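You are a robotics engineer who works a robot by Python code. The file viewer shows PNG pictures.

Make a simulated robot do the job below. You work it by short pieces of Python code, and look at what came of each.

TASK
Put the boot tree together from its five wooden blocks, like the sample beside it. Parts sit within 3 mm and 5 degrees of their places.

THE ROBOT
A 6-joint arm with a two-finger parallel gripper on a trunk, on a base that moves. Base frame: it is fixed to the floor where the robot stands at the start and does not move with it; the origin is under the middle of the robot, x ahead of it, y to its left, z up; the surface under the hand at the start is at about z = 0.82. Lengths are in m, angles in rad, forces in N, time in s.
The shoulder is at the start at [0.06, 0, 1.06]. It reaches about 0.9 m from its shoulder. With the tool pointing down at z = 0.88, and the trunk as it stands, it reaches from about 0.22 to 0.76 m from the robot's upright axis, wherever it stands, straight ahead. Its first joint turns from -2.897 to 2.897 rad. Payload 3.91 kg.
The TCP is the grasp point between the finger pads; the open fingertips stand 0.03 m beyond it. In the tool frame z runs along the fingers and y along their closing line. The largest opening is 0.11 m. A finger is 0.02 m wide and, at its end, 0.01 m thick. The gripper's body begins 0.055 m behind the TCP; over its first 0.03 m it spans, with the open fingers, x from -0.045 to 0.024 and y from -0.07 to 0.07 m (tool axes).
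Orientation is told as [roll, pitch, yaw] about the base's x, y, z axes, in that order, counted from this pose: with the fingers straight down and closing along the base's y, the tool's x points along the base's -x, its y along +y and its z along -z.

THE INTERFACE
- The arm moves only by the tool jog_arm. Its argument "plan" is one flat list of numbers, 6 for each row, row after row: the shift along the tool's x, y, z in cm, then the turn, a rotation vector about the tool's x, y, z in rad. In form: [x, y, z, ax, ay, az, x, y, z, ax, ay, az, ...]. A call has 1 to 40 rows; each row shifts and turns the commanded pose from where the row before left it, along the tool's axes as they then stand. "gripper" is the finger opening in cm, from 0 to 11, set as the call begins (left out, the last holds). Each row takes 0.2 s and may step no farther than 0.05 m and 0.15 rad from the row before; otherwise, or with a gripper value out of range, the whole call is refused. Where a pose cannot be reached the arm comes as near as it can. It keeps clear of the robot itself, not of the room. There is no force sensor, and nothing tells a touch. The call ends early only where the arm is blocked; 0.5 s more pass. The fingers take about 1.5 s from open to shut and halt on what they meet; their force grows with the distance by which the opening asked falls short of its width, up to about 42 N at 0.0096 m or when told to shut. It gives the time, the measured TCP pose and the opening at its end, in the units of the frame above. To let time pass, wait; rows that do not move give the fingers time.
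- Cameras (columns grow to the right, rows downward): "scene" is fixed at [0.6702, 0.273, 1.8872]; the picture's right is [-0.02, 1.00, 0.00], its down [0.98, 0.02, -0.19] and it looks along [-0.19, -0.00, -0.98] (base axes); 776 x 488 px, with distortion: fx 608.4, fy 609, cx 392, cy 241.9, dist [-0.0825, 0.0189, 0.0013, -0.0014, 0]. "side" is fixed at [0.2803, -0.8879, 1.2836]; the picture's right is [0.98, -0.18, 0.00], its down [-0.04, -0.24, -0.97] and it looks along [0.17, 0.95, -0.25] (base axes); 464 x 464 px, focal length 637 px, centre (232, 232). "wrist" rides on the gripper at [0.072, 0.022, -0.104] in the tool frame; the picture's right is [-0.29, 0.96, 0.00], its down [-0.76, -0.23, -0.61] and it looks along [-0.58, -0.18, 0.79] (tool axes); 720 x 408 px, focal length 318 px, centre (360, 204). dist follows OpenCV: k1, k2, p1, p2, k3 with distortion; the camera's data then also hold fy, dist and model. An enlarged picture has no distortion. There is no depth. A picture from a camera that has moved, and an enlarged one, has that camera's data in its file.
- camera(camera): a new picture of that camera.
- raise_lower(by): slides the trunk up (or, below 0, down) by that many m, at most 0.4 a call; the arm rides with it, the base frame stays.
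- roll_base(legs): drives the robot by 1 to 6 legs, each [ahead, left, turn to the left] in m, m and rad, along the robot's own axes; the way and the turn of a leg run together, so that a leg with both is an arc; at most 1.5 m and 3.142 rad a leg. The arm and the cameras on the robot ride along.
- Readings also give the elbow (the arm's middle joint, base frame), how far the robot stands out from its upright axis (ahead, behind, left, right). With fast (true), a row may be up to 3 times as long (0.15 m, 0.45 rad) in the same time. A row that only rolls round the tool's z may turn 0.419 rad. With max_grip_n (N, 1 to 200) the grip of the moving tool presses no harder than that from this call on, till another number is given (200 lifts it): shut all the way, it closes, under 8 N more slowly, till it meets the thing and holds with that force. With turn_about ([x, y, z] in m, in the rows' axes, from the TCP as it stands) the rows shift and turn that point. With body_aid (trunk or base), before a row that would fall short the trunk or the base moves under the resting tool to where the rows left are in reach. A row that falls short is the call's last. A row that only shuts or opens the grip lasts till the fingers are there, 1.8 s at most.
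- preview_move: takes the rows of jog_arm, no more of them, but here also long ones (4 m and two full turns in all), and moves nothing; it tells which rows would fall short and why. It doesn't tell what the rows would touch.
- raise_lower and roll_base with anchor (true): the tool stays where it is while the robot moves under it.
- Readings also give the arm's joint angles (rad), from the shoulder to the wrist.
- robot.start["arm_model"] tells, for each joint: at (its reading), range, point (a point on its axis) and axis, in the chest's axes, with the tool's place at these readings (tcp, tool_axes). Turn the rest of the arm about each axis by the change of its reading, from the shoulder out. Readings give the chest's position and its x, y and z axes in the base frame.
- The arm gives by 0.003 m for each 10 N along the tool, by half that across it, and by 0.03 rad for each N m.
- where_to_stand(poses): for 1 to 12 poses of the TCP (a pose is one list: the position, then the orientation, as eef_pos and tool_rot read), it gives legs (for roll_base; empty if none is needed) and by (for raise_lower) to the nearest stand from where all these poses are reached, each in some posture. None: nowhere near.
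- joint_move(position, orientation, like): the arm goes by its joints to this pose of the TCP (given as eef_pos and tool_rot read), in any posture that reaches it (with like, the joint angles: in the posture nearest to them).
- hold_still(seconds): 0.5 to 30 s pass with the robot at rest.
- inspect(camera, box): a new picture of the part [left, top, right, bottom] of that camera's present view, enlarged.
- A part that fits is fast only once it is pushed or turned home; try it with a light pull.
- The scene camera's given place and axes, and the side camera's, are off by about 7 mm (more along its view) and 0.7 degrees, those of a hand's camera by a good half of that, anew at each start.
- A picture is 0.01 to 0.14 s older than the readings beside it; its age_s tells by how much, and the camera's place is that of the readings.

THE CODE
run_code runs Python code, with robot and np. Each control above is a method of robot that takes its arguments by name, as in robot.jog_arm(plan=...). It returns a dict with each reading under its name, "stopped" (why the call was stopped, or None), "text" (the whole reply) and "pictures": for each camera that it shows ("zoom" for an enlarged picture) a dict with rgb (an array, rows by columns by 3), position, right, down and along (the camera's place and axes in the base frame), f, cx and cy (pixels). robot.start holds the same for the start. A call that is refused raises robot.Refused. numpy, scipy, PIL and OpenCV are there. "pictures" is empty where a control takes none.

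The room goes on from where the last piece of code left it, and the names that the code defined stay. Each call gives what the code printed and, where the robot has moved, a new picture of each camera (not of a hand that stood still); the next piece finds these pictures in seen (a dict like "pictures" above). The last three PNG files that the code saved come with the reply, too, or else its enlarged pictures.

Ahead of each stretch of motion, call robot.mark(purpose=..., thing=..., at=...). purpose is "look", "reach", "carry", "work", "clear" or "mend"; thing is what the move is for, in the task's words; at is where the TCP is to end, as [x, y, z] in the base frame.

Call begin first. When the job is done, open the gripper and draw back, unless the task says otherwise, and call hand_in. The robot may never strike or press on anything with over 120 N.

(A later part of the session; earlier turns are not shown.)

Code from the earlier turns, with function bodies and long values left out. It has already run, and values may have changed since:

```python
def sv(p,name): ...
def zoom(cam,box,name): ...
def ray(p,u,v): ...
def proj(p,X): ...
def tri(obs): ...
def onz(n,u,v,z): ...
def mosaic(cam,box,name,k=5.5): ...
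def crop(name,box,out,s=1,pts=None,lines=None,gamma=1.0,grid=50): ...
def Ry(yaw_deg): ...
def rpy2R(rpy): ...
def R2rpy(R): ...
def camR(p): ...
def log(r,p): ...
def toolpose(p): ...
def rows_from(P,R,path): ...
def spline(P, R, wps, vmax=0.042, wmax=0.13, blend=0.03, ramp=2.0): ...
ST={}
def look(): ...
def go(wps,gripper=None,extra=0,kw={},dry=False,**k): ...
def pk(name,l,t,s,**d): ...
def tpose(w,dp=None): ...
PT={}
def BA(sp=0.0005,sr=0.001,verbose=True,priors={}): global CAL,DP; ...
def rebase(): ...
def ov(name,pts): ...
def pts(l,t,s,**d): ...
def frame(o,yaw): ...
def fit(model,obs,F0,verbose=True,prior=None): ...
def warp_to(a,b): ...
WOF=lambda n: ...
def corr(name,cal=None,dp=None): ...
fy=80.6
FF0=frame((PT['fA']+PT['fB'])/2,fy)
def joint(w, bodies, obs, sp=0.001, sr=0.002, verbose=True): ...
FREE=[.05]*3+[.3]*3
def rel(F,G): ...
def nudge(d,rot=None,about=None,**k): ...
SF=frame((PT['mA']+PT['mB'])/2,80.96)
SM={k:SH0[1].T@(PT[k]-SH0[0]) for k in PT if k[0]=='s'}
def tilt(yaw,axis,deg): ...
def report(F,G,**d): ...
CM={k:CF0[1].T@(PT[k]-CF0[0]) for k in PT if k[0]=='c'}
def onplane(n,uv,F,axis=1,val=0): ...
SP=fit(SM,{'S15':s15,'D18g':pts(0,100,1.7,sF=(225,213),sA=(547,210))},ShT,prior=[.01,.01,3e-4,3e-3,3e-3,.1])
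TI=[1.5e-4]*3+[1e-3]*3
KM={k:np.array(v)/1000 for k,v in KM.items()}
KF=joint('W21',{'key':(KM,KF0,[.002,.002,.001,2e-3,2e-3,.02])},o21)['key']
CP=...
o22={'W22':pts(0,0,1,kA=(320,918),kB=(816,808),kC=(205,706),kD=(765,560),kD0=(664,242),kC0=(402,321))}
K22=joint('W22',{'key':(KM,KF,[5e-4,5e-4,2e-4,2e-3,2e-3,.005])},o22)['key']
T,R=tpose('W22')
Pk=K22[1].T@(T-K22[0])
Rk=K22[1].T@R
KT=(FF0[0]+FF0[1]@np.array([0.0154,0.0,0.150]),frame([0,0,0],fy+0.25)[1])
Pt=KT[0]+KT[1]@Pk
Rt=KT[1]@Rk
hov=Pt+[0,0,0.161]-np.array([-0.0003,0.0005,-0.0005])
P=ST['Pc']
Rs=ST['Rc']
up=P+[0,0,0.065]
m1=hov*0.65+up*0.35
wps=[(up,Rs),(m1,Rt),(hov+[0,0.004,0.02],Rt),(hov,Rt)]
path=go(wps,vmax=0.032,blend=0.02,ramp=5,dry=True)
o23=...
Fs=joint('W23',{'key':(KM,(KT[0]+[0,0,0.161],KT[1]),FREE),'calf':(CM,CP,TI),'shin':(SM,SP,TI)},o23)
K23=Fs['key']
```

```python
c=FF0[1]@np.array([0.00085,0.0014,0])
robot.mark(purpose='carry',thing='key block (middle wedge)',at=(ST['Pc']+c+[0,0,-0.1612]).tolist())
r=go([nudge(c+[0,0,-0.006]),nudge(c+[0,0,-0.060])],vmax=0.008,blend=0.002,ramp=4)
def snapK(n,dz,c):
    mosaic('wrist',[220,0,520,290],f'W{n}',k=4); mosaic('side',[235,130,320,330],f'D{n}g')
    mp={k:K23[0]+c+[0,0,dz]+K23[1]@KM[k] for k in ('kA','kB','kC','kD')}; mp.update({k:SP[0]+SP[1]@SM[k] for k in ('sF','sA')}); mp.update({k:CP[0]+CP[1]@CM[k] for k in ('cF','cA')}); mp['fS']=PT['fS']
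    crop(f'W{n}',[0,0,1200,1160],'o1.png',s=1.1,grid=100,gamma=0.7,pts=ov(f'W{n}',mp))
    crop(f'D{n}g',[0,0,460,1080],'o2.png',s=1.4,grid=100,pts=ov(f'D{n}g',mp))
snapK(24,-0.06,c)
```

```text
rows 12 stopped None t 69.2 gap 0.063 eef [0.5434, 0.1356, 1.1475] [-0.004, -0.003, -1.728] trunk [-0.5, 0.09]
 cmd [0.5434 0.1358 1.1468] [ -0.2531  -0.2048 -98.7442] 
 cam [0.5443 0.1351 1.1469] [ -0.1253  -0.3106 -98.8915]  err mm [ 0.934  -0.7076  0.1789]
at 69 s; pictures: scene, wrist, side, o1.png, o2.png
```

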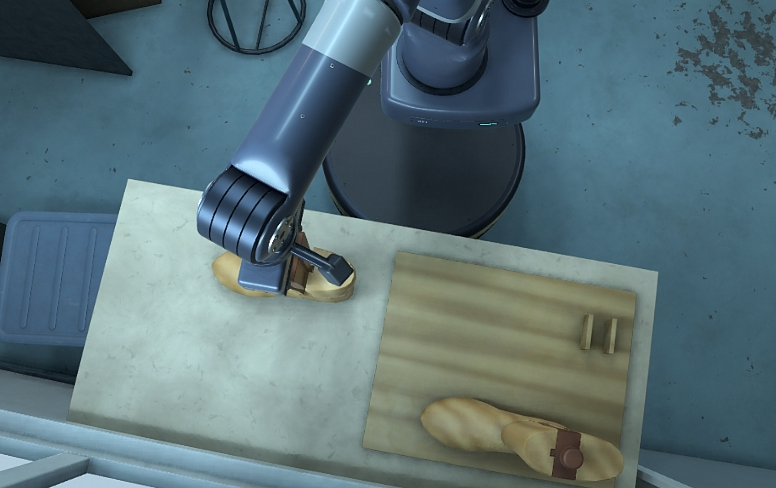

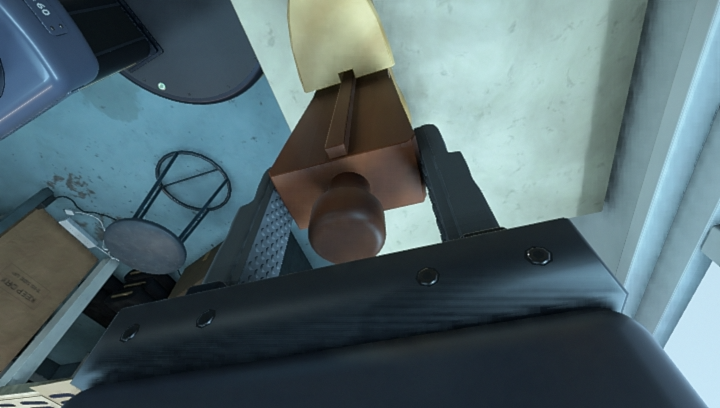

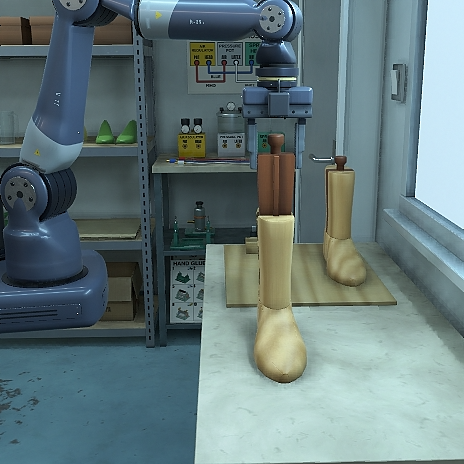

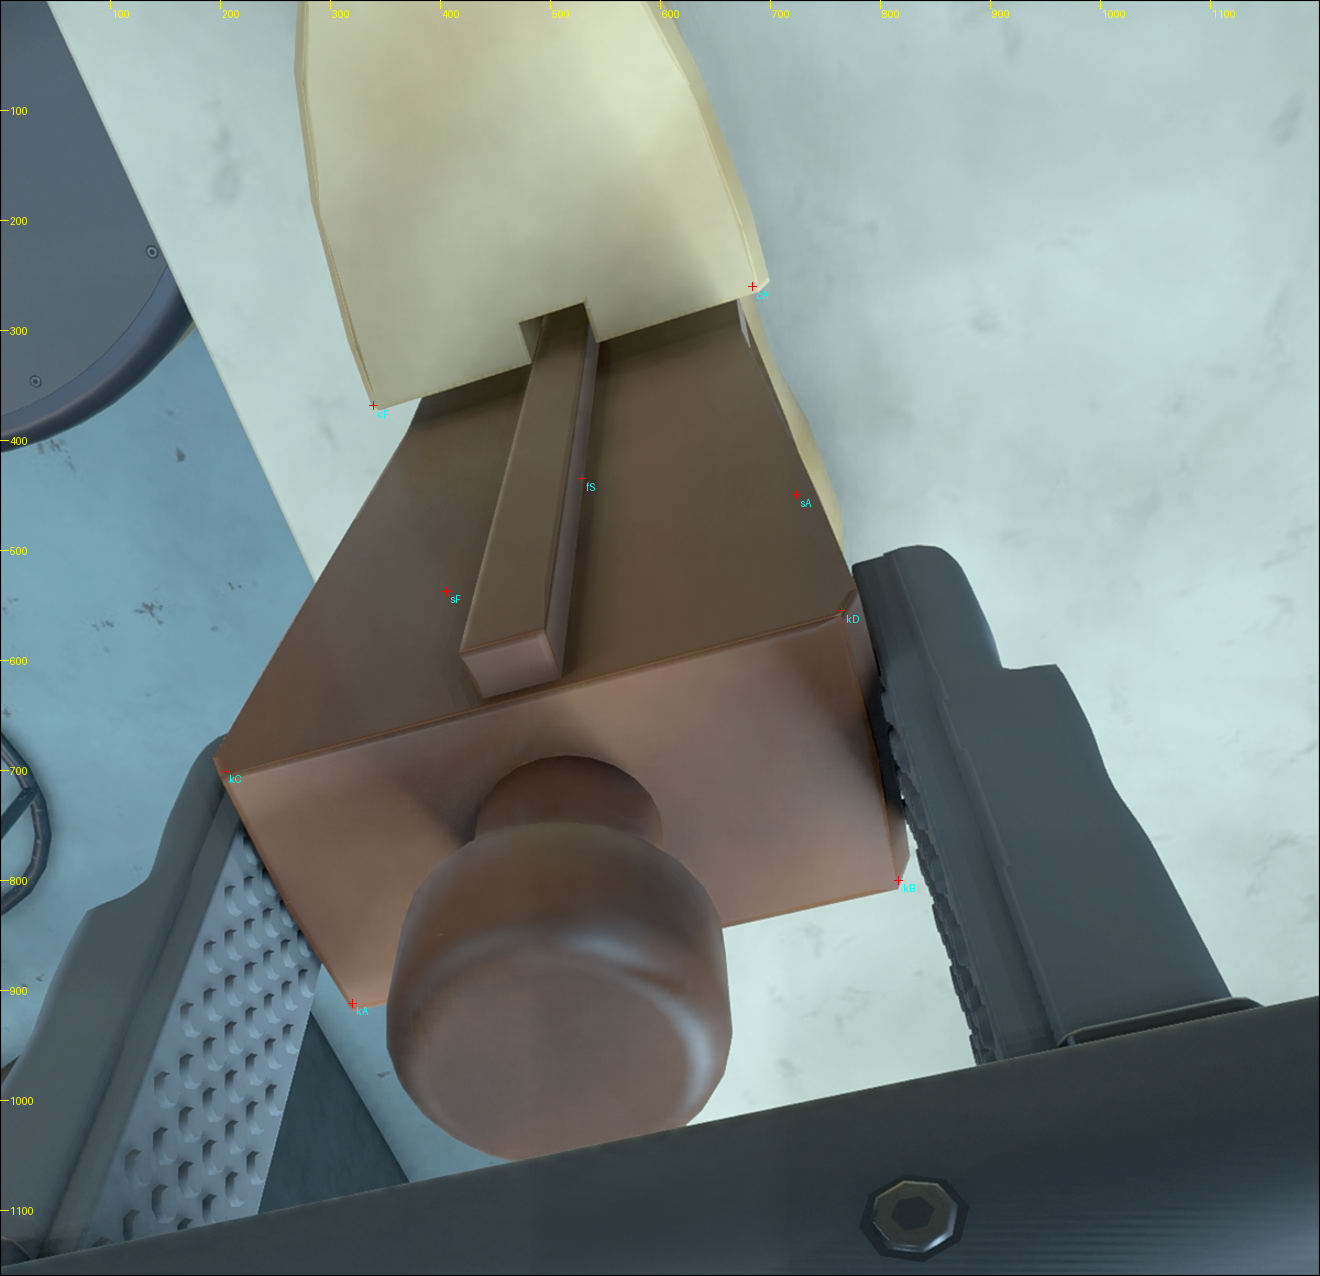

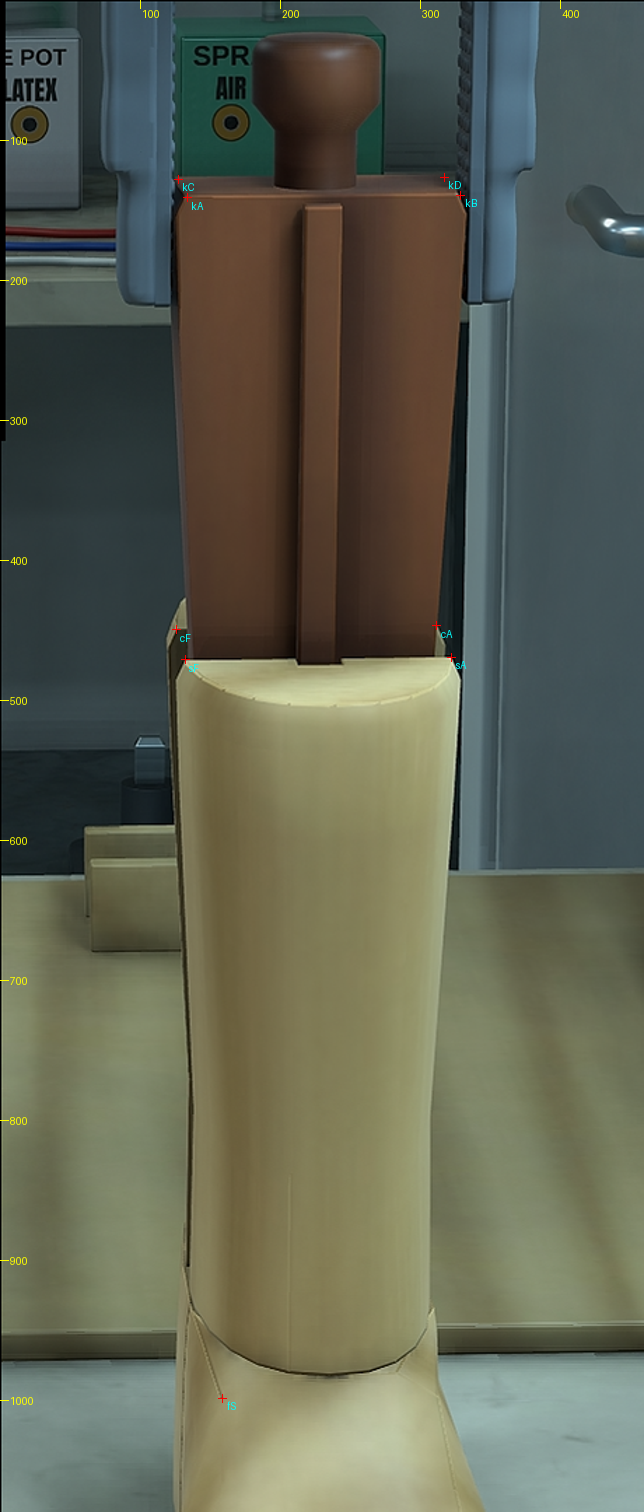

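```python
r=go([nudge([0,0,-0.089])],vmax=0.010,ramp=4)
snapK(25,-0.149,c)
```

```text
rows 13 stopped None t 71.9 gap 0.063 eef [0.5427, 0.1376, 1.0573] [-0.004, -0.003, -1.728] trunk [-0.5, 0.09]
 cmd [0.5434 0.1358 1.0578] [ -0.2531  -0.2048 -98.7442] 
 cam [0.5429 0.1351 1.059 ] [ -0.0656  -0.1819 -98.8775]  err mm [-0.5064 -0.7023  1.1924]
at 72 s; pictures: scene, wrist, side, o1.png, o2.png
```

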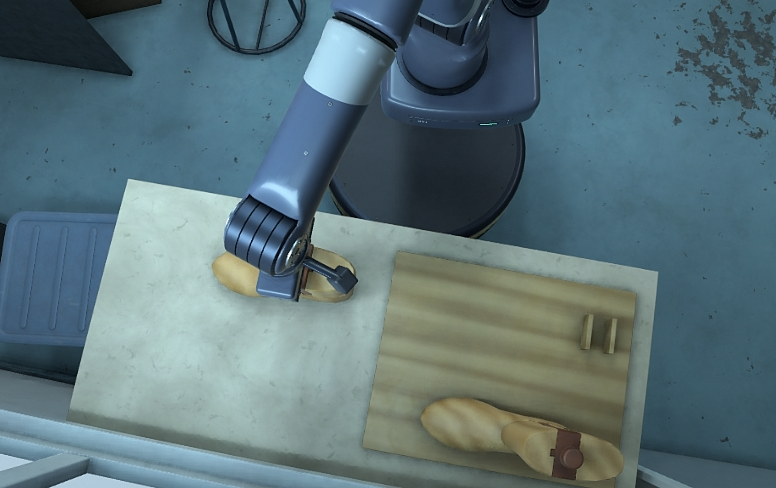

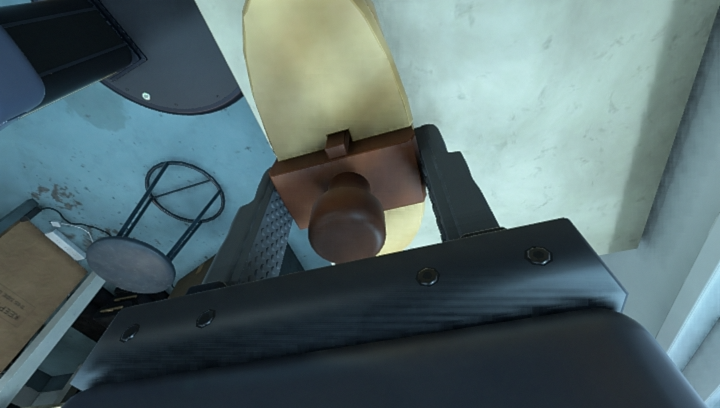

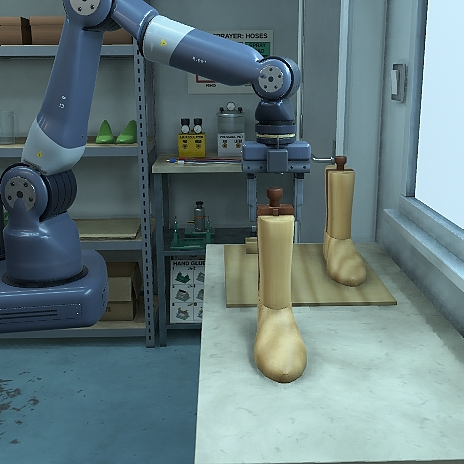

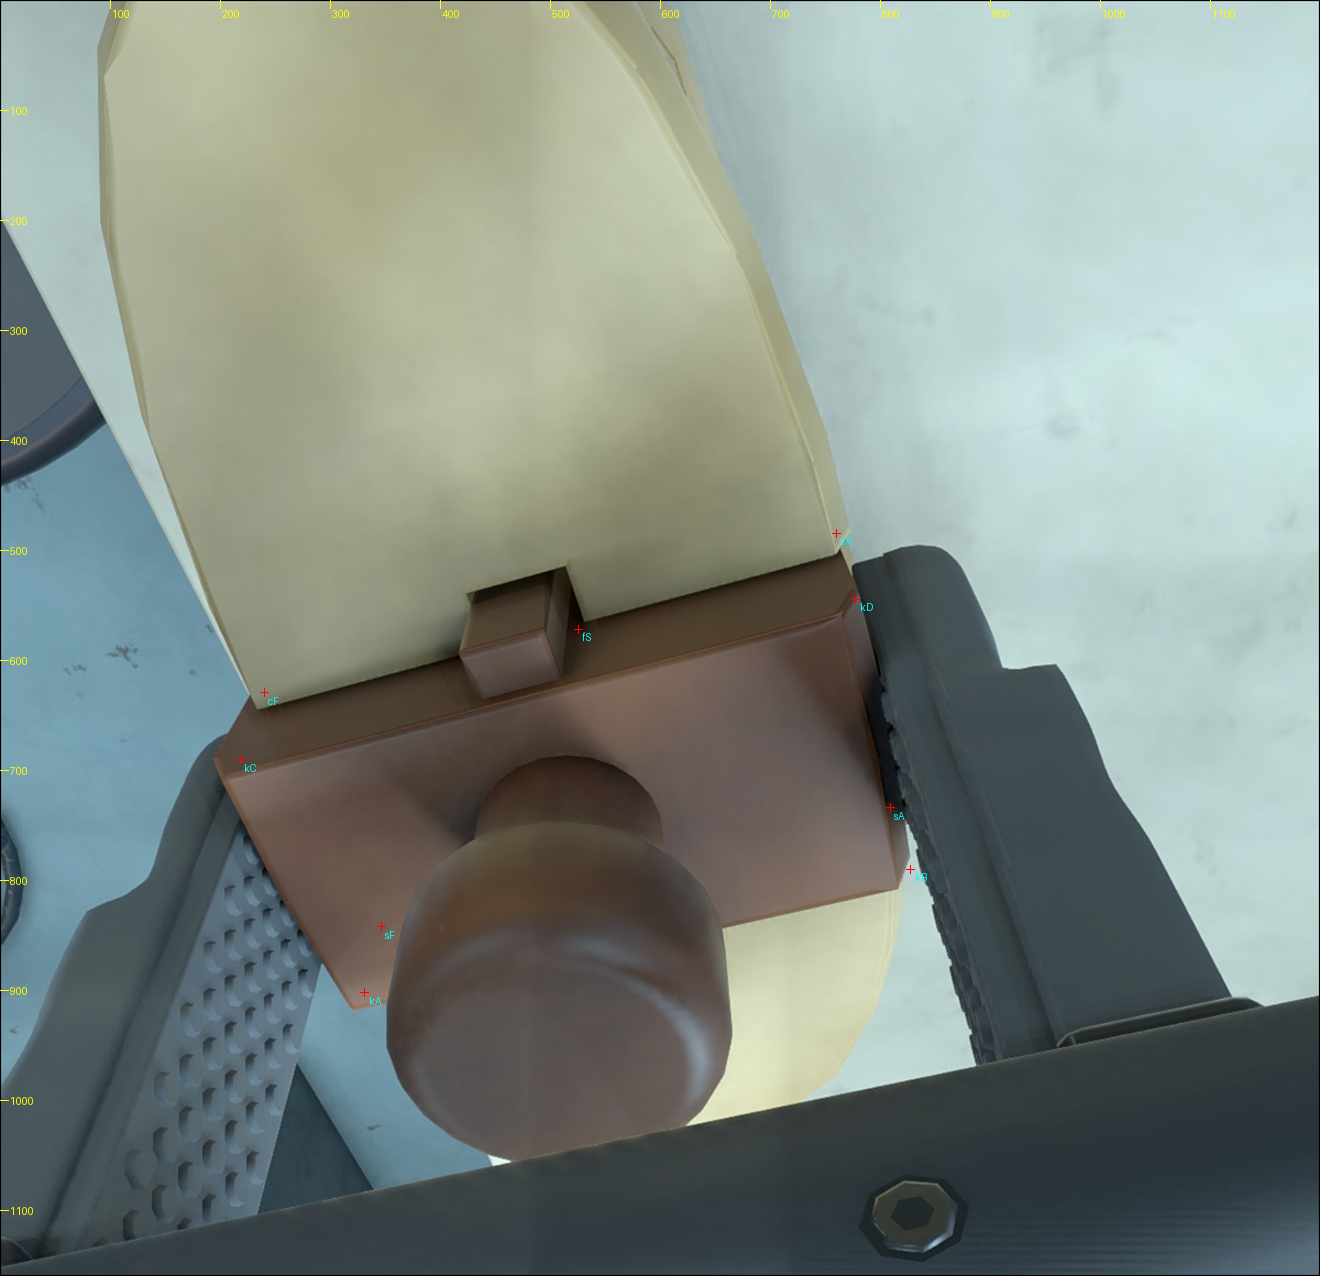

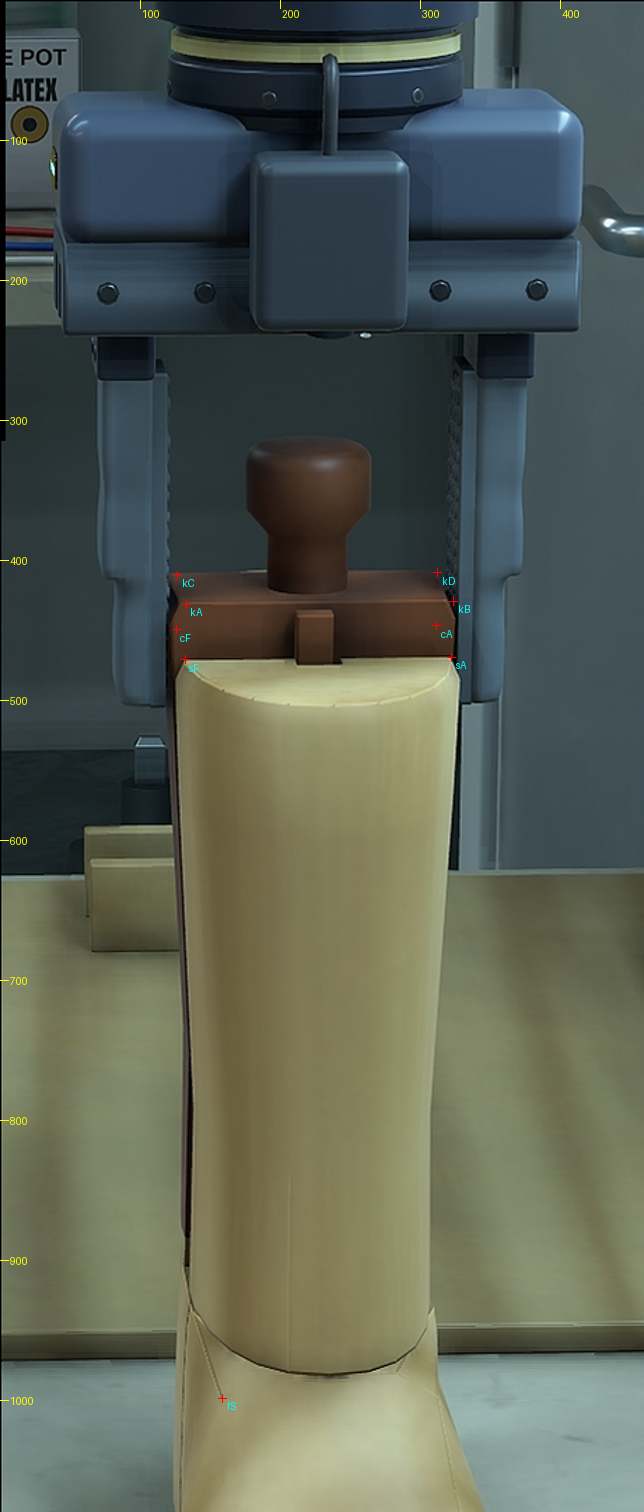

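```python
robot.mark(purpose='work',thing='key block (middle wedge)',at=(ST['Pc']+[0.0006,0,-0.0153]).tolist())
r=go([nudge([0.0006,-0.0001,-0.0153])],vmax=0.004)
snapK(26,-0.1612,c)
```

```text
rows 6 stopped None t 73.3 gap 0.063 eef [0.5428, 0.1358, 1.044] [-0.002, -0.003, -1.728] trunk [-0.5, 0.09]
 cmd [0.544  0.1357 1.0425] [ -0.2531  -0.2048 -98.7442] 
 cam [0.5431 0.1355 1.0451] [ -0.1279  -0.1827 -98.8708]  err mm [-0.9102 -0.1902  2.6171]
at 73 s; pictures: scene, wrist, side, o1.png, o2.png
```

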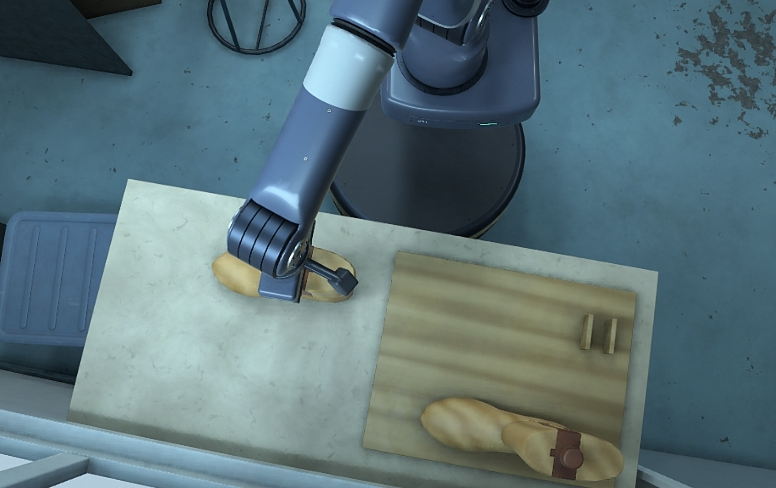

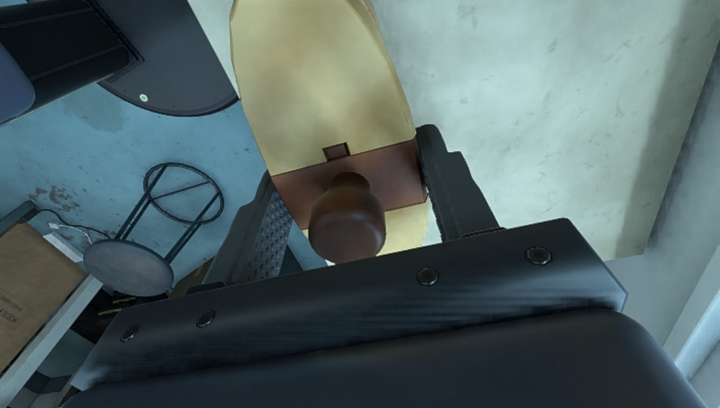

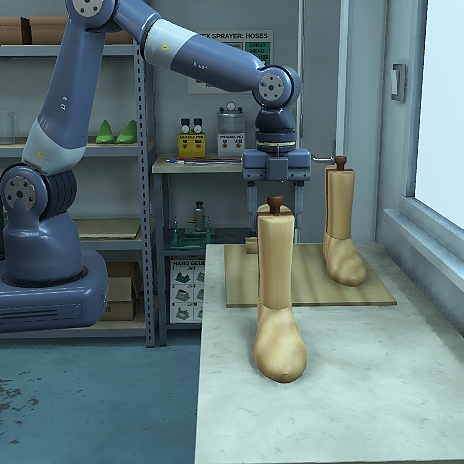

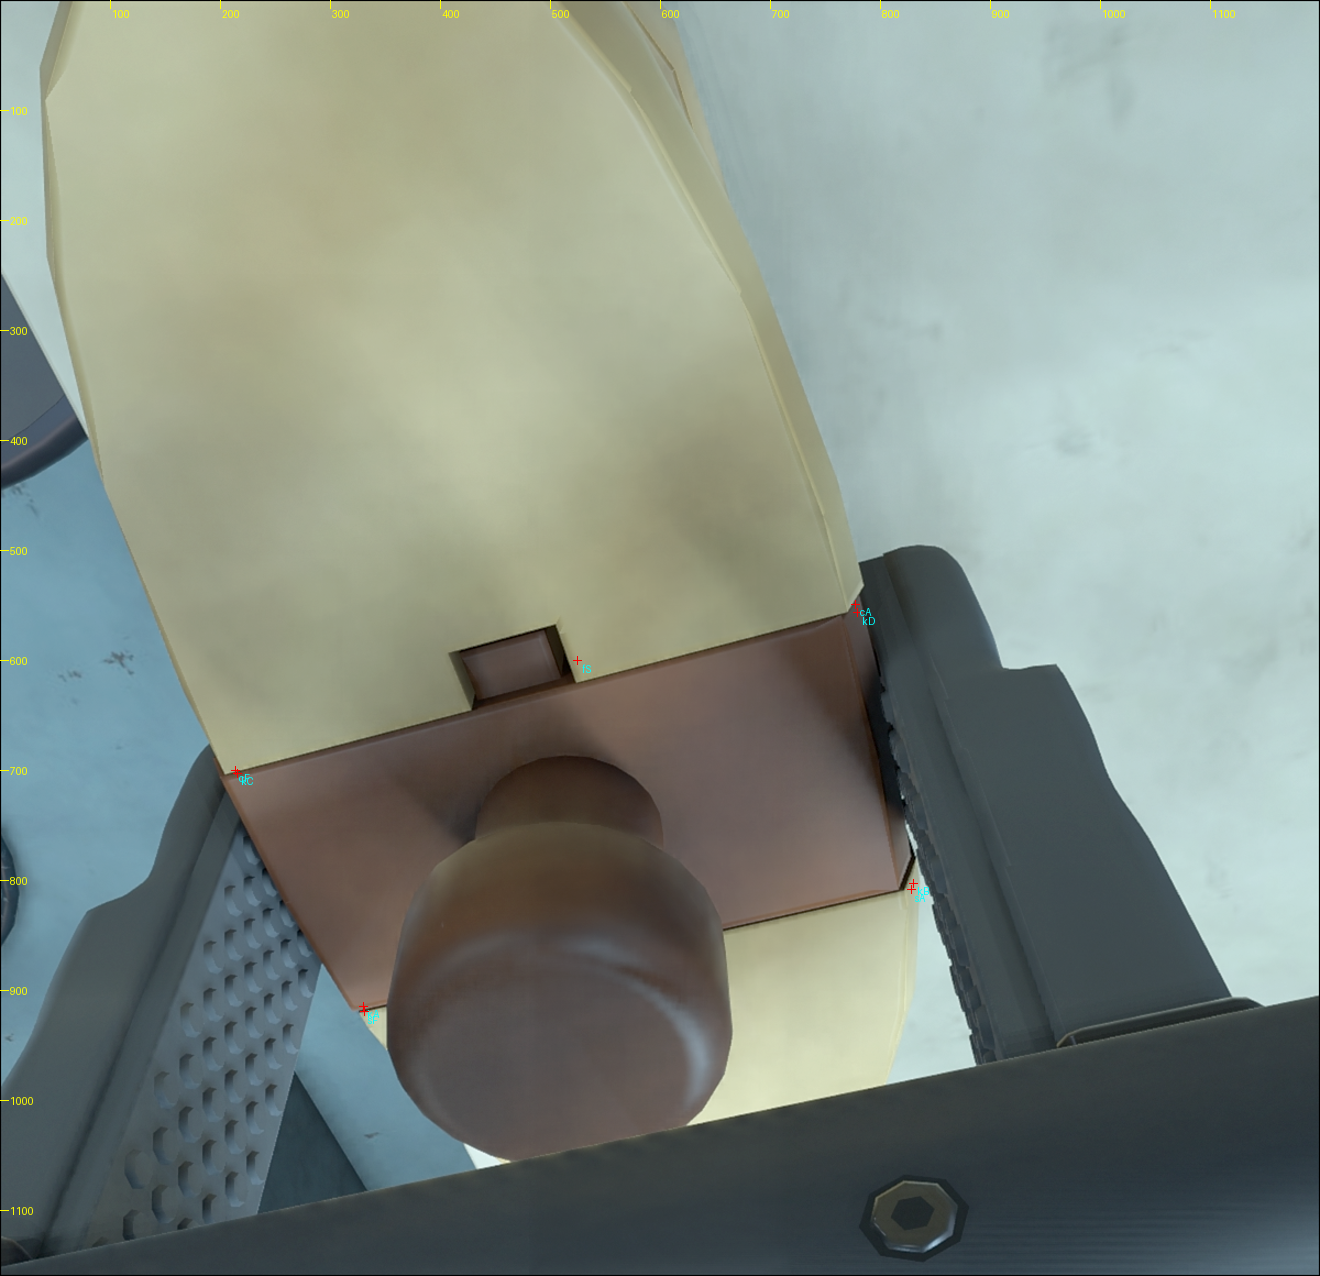

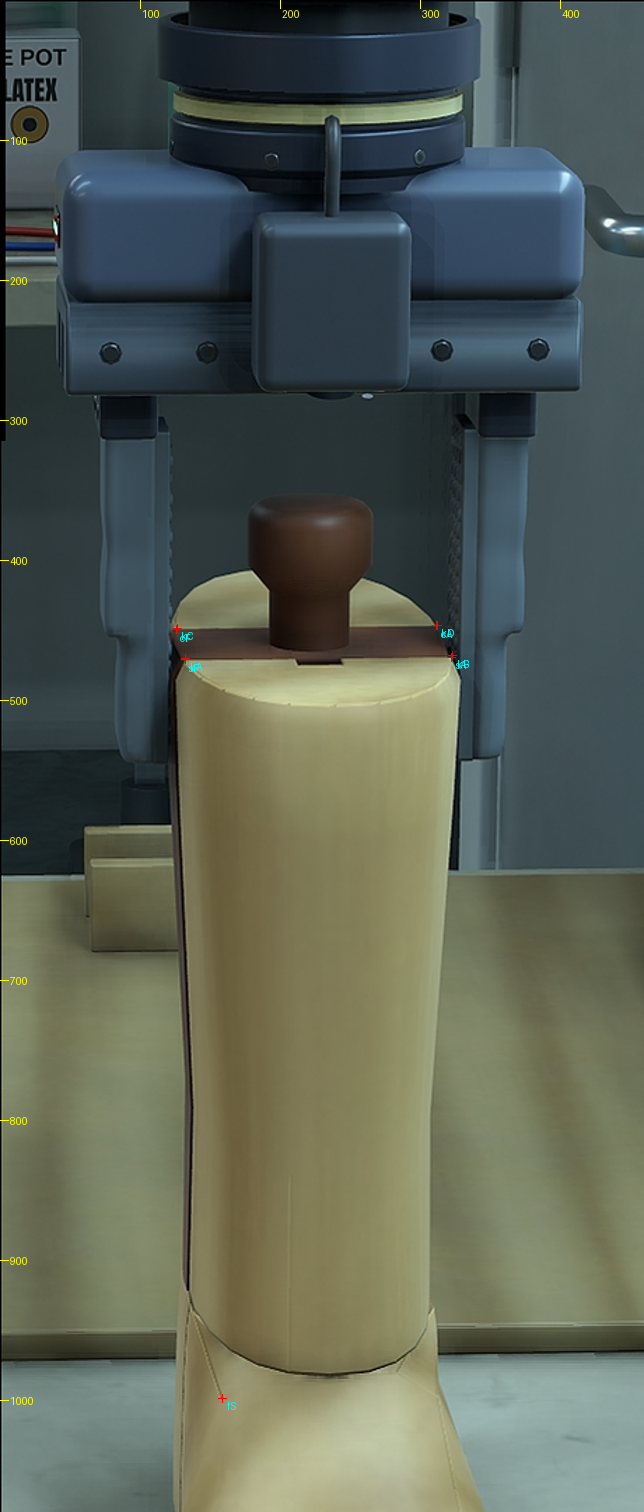

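```python
P=ST['Pc'].copy(); R=ST['Rc']
path=[(P+[0,0,z],R) for z in (-0.002,-0.004,-0.004,-0.001,0.002)]
robot.mark(purpose='work',thing='key block (middle wedge)',at=path[-1][0].tolist())
r=robot.jog_arm(plan=rows_from(P,R,path)); ST['Pc']=path[-1][0]; print(r['stopped'],r['eef_pos'],r['finger_gap'])
P=ST['Pc'].copy(); end=np.array([0.44,0.17,1.17])
robot.mark(purpose='clear',thing='boot tree',at=end.tolist())
r=robot.jog_arm(plan=[0]*6,gripper=8.2); print(r['finger_gap'])
r=go([(P+[0,0,0.095],R),(end,R)],gripper=10.0,vmax=0.032,blend=0.02,ramp=3)
mosaic('scene',[200,225,380,320],'S27'); mosaic('side',[235,150,375,390],'D27'); mosaic('scene',[410,390,640,488],'S27b')
crop('S27',[0,0,980,520],'o1.png',s=1.5,grid=100)
crop('D27',[0,0,770,1320],'o2.png',s=1.1,grid=100)
mp={k:PT[k] for k in ('mA','mB','mC','mD')}
crop('S27b',[0,0,1250,540],'o3.png',s=1.1,grid=100,pts=ov('S27b',mp))
```

```text
None [0.5427, 0.1357, 1.044] 0.063
0.0815
rows 10 stopped None t 77.8 gap 0.0998 eef [0.4395, 0.1699, 1.1702] [-0.002, -0.004, -1.718] trunk [-0.5, 0.09]
 cmd [0.44 0.17 1.17] [ -0.2531  -0.2048 -98.7442] 
 cam [0.4387 0.1686 1.1689] [ -0.1256  -0.1902 -98.4635]  err mm [-1.3126 -1.3535 -1.1113]
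at 78 s; pictures: scene, wrist, side, o1.png, o2.png, o3.png
```

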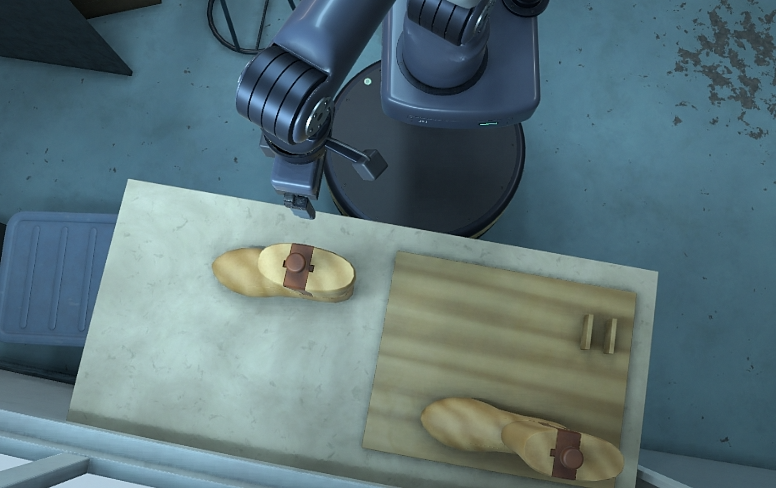

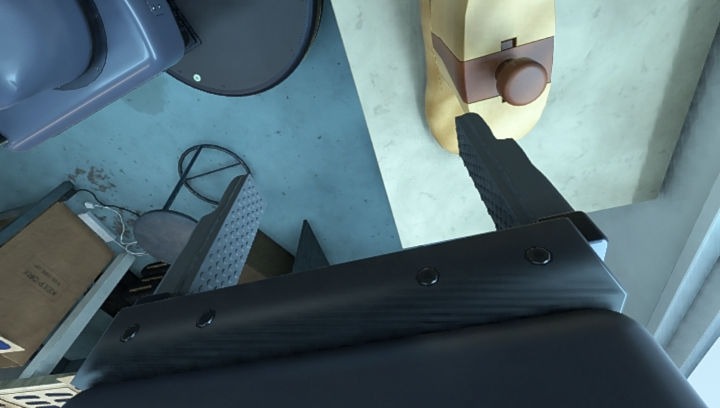

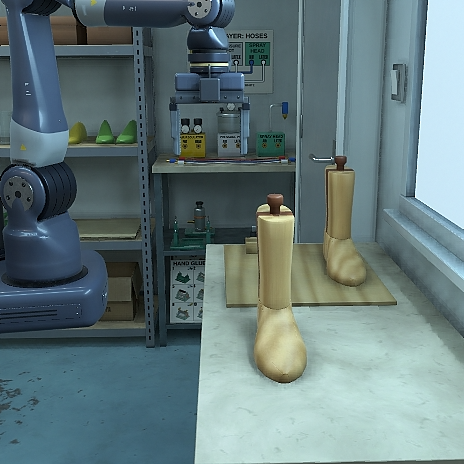

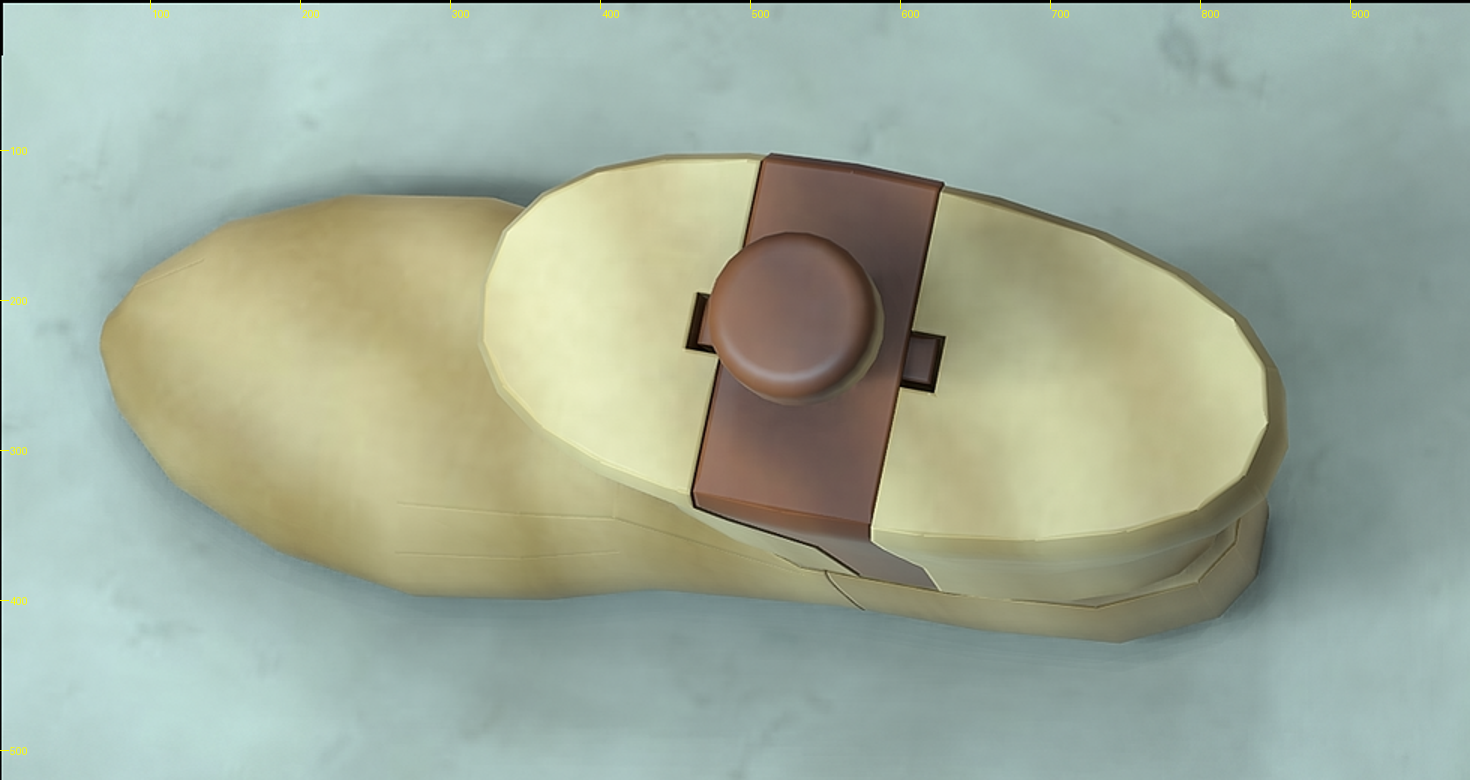

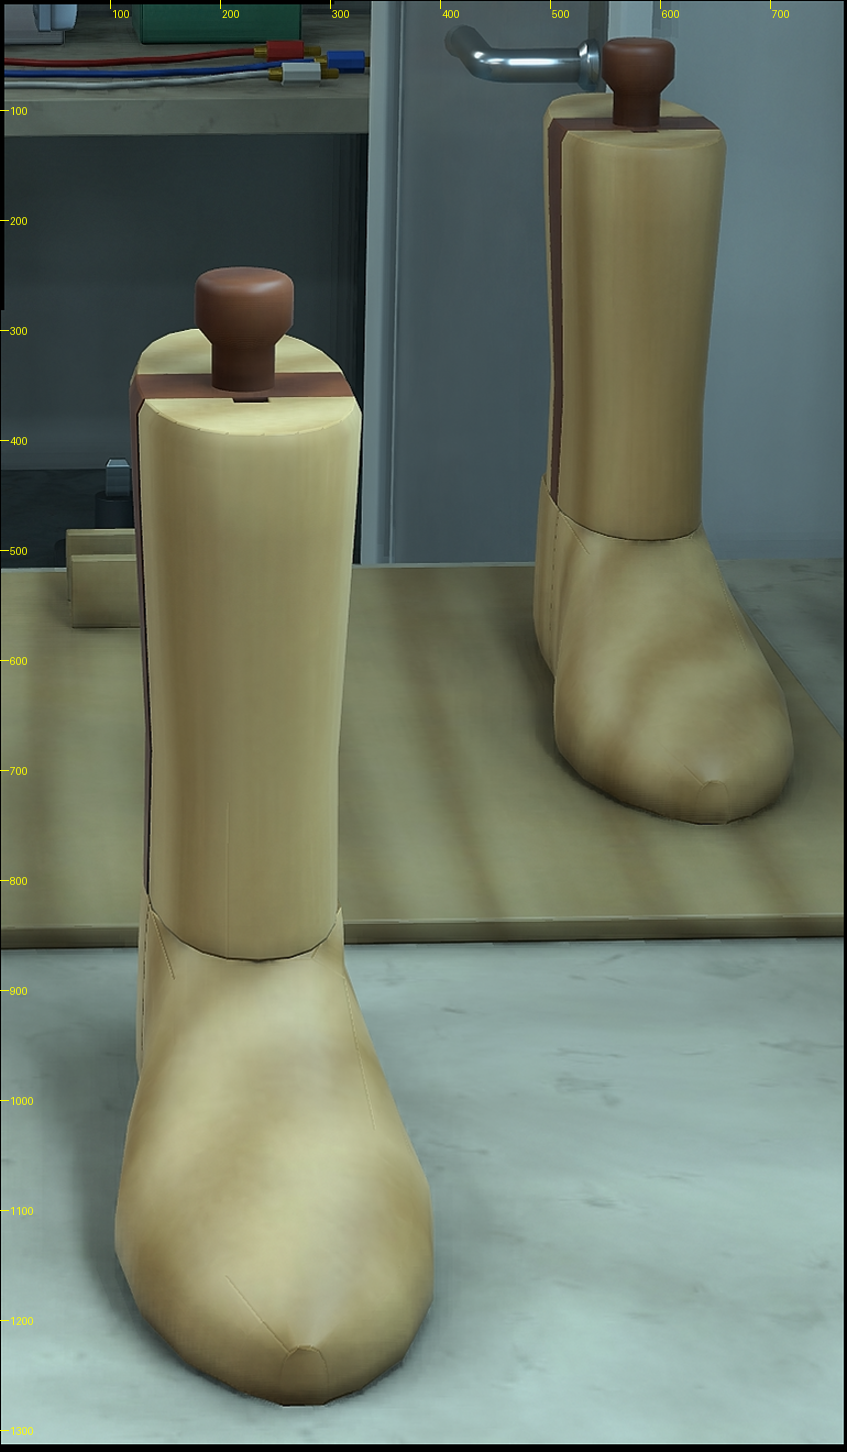

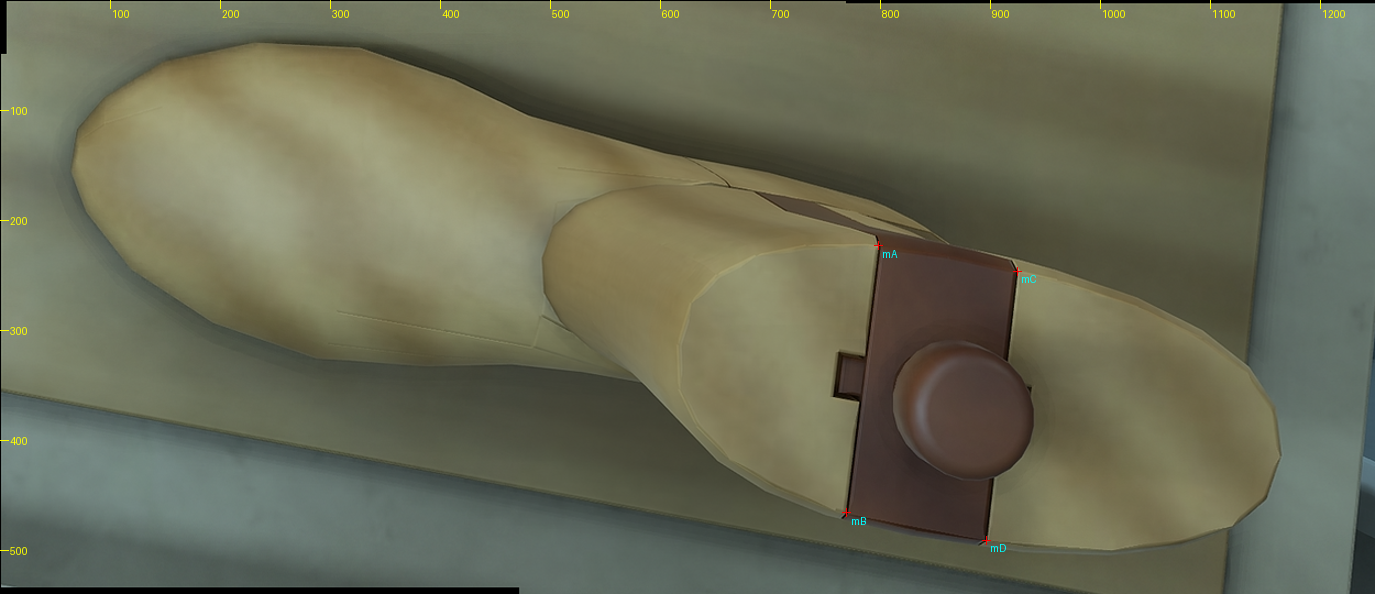

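```python
a=pts(0,0,1.5,A=(762,161),B=(692,492),C=(940,192),D=(871,524)); b=pts(0,0,1.1,A=(146,399),B=(354,397),C=(138,375),D=(341,372))
for k in 'ABCD':
    X,e=tri([(corr('S27'),*a[k]),(corr('D27'),*b[k])])
    mine=1000*FF0[1].T@(X-FF0[0]); samp=1000*SF[1].T@(PT['m'+k]-SF[0])+[-0.7,-0.2,149.9]
    print(k,mine.round(1),samp.round(1),'diff',(mine-samp).round(1))
print('foot seam point moved px',proj(corr('D27'),PT['fS'])-pts(0,0,1.1,a=(174,979))['a'])
```

```text
A [ -0.3  29.2 149.8] [ -0.7  29.1 150. ] diff [ 0.5  0.1 -0.2]
B [ -0.  -29.  149.6] [ -0.7 -29.5 149.8] diff [ 0.6  0.6 -0.2]
C [ 31.   29.5 149.5] [ 31.2  29.  149.6] diff [-0.2  0.5 -0.1]
D [ 31.1 -28.8 149.6] [ 31.  -29.9 149.6] diff [0.1 1.1 0.1]
foot seam point moved px [ 0.715  -0.3907]
at 78 s; pictures: none, as the robot has not moved
```

Request:
hand_in()

```text
Handed in.
```

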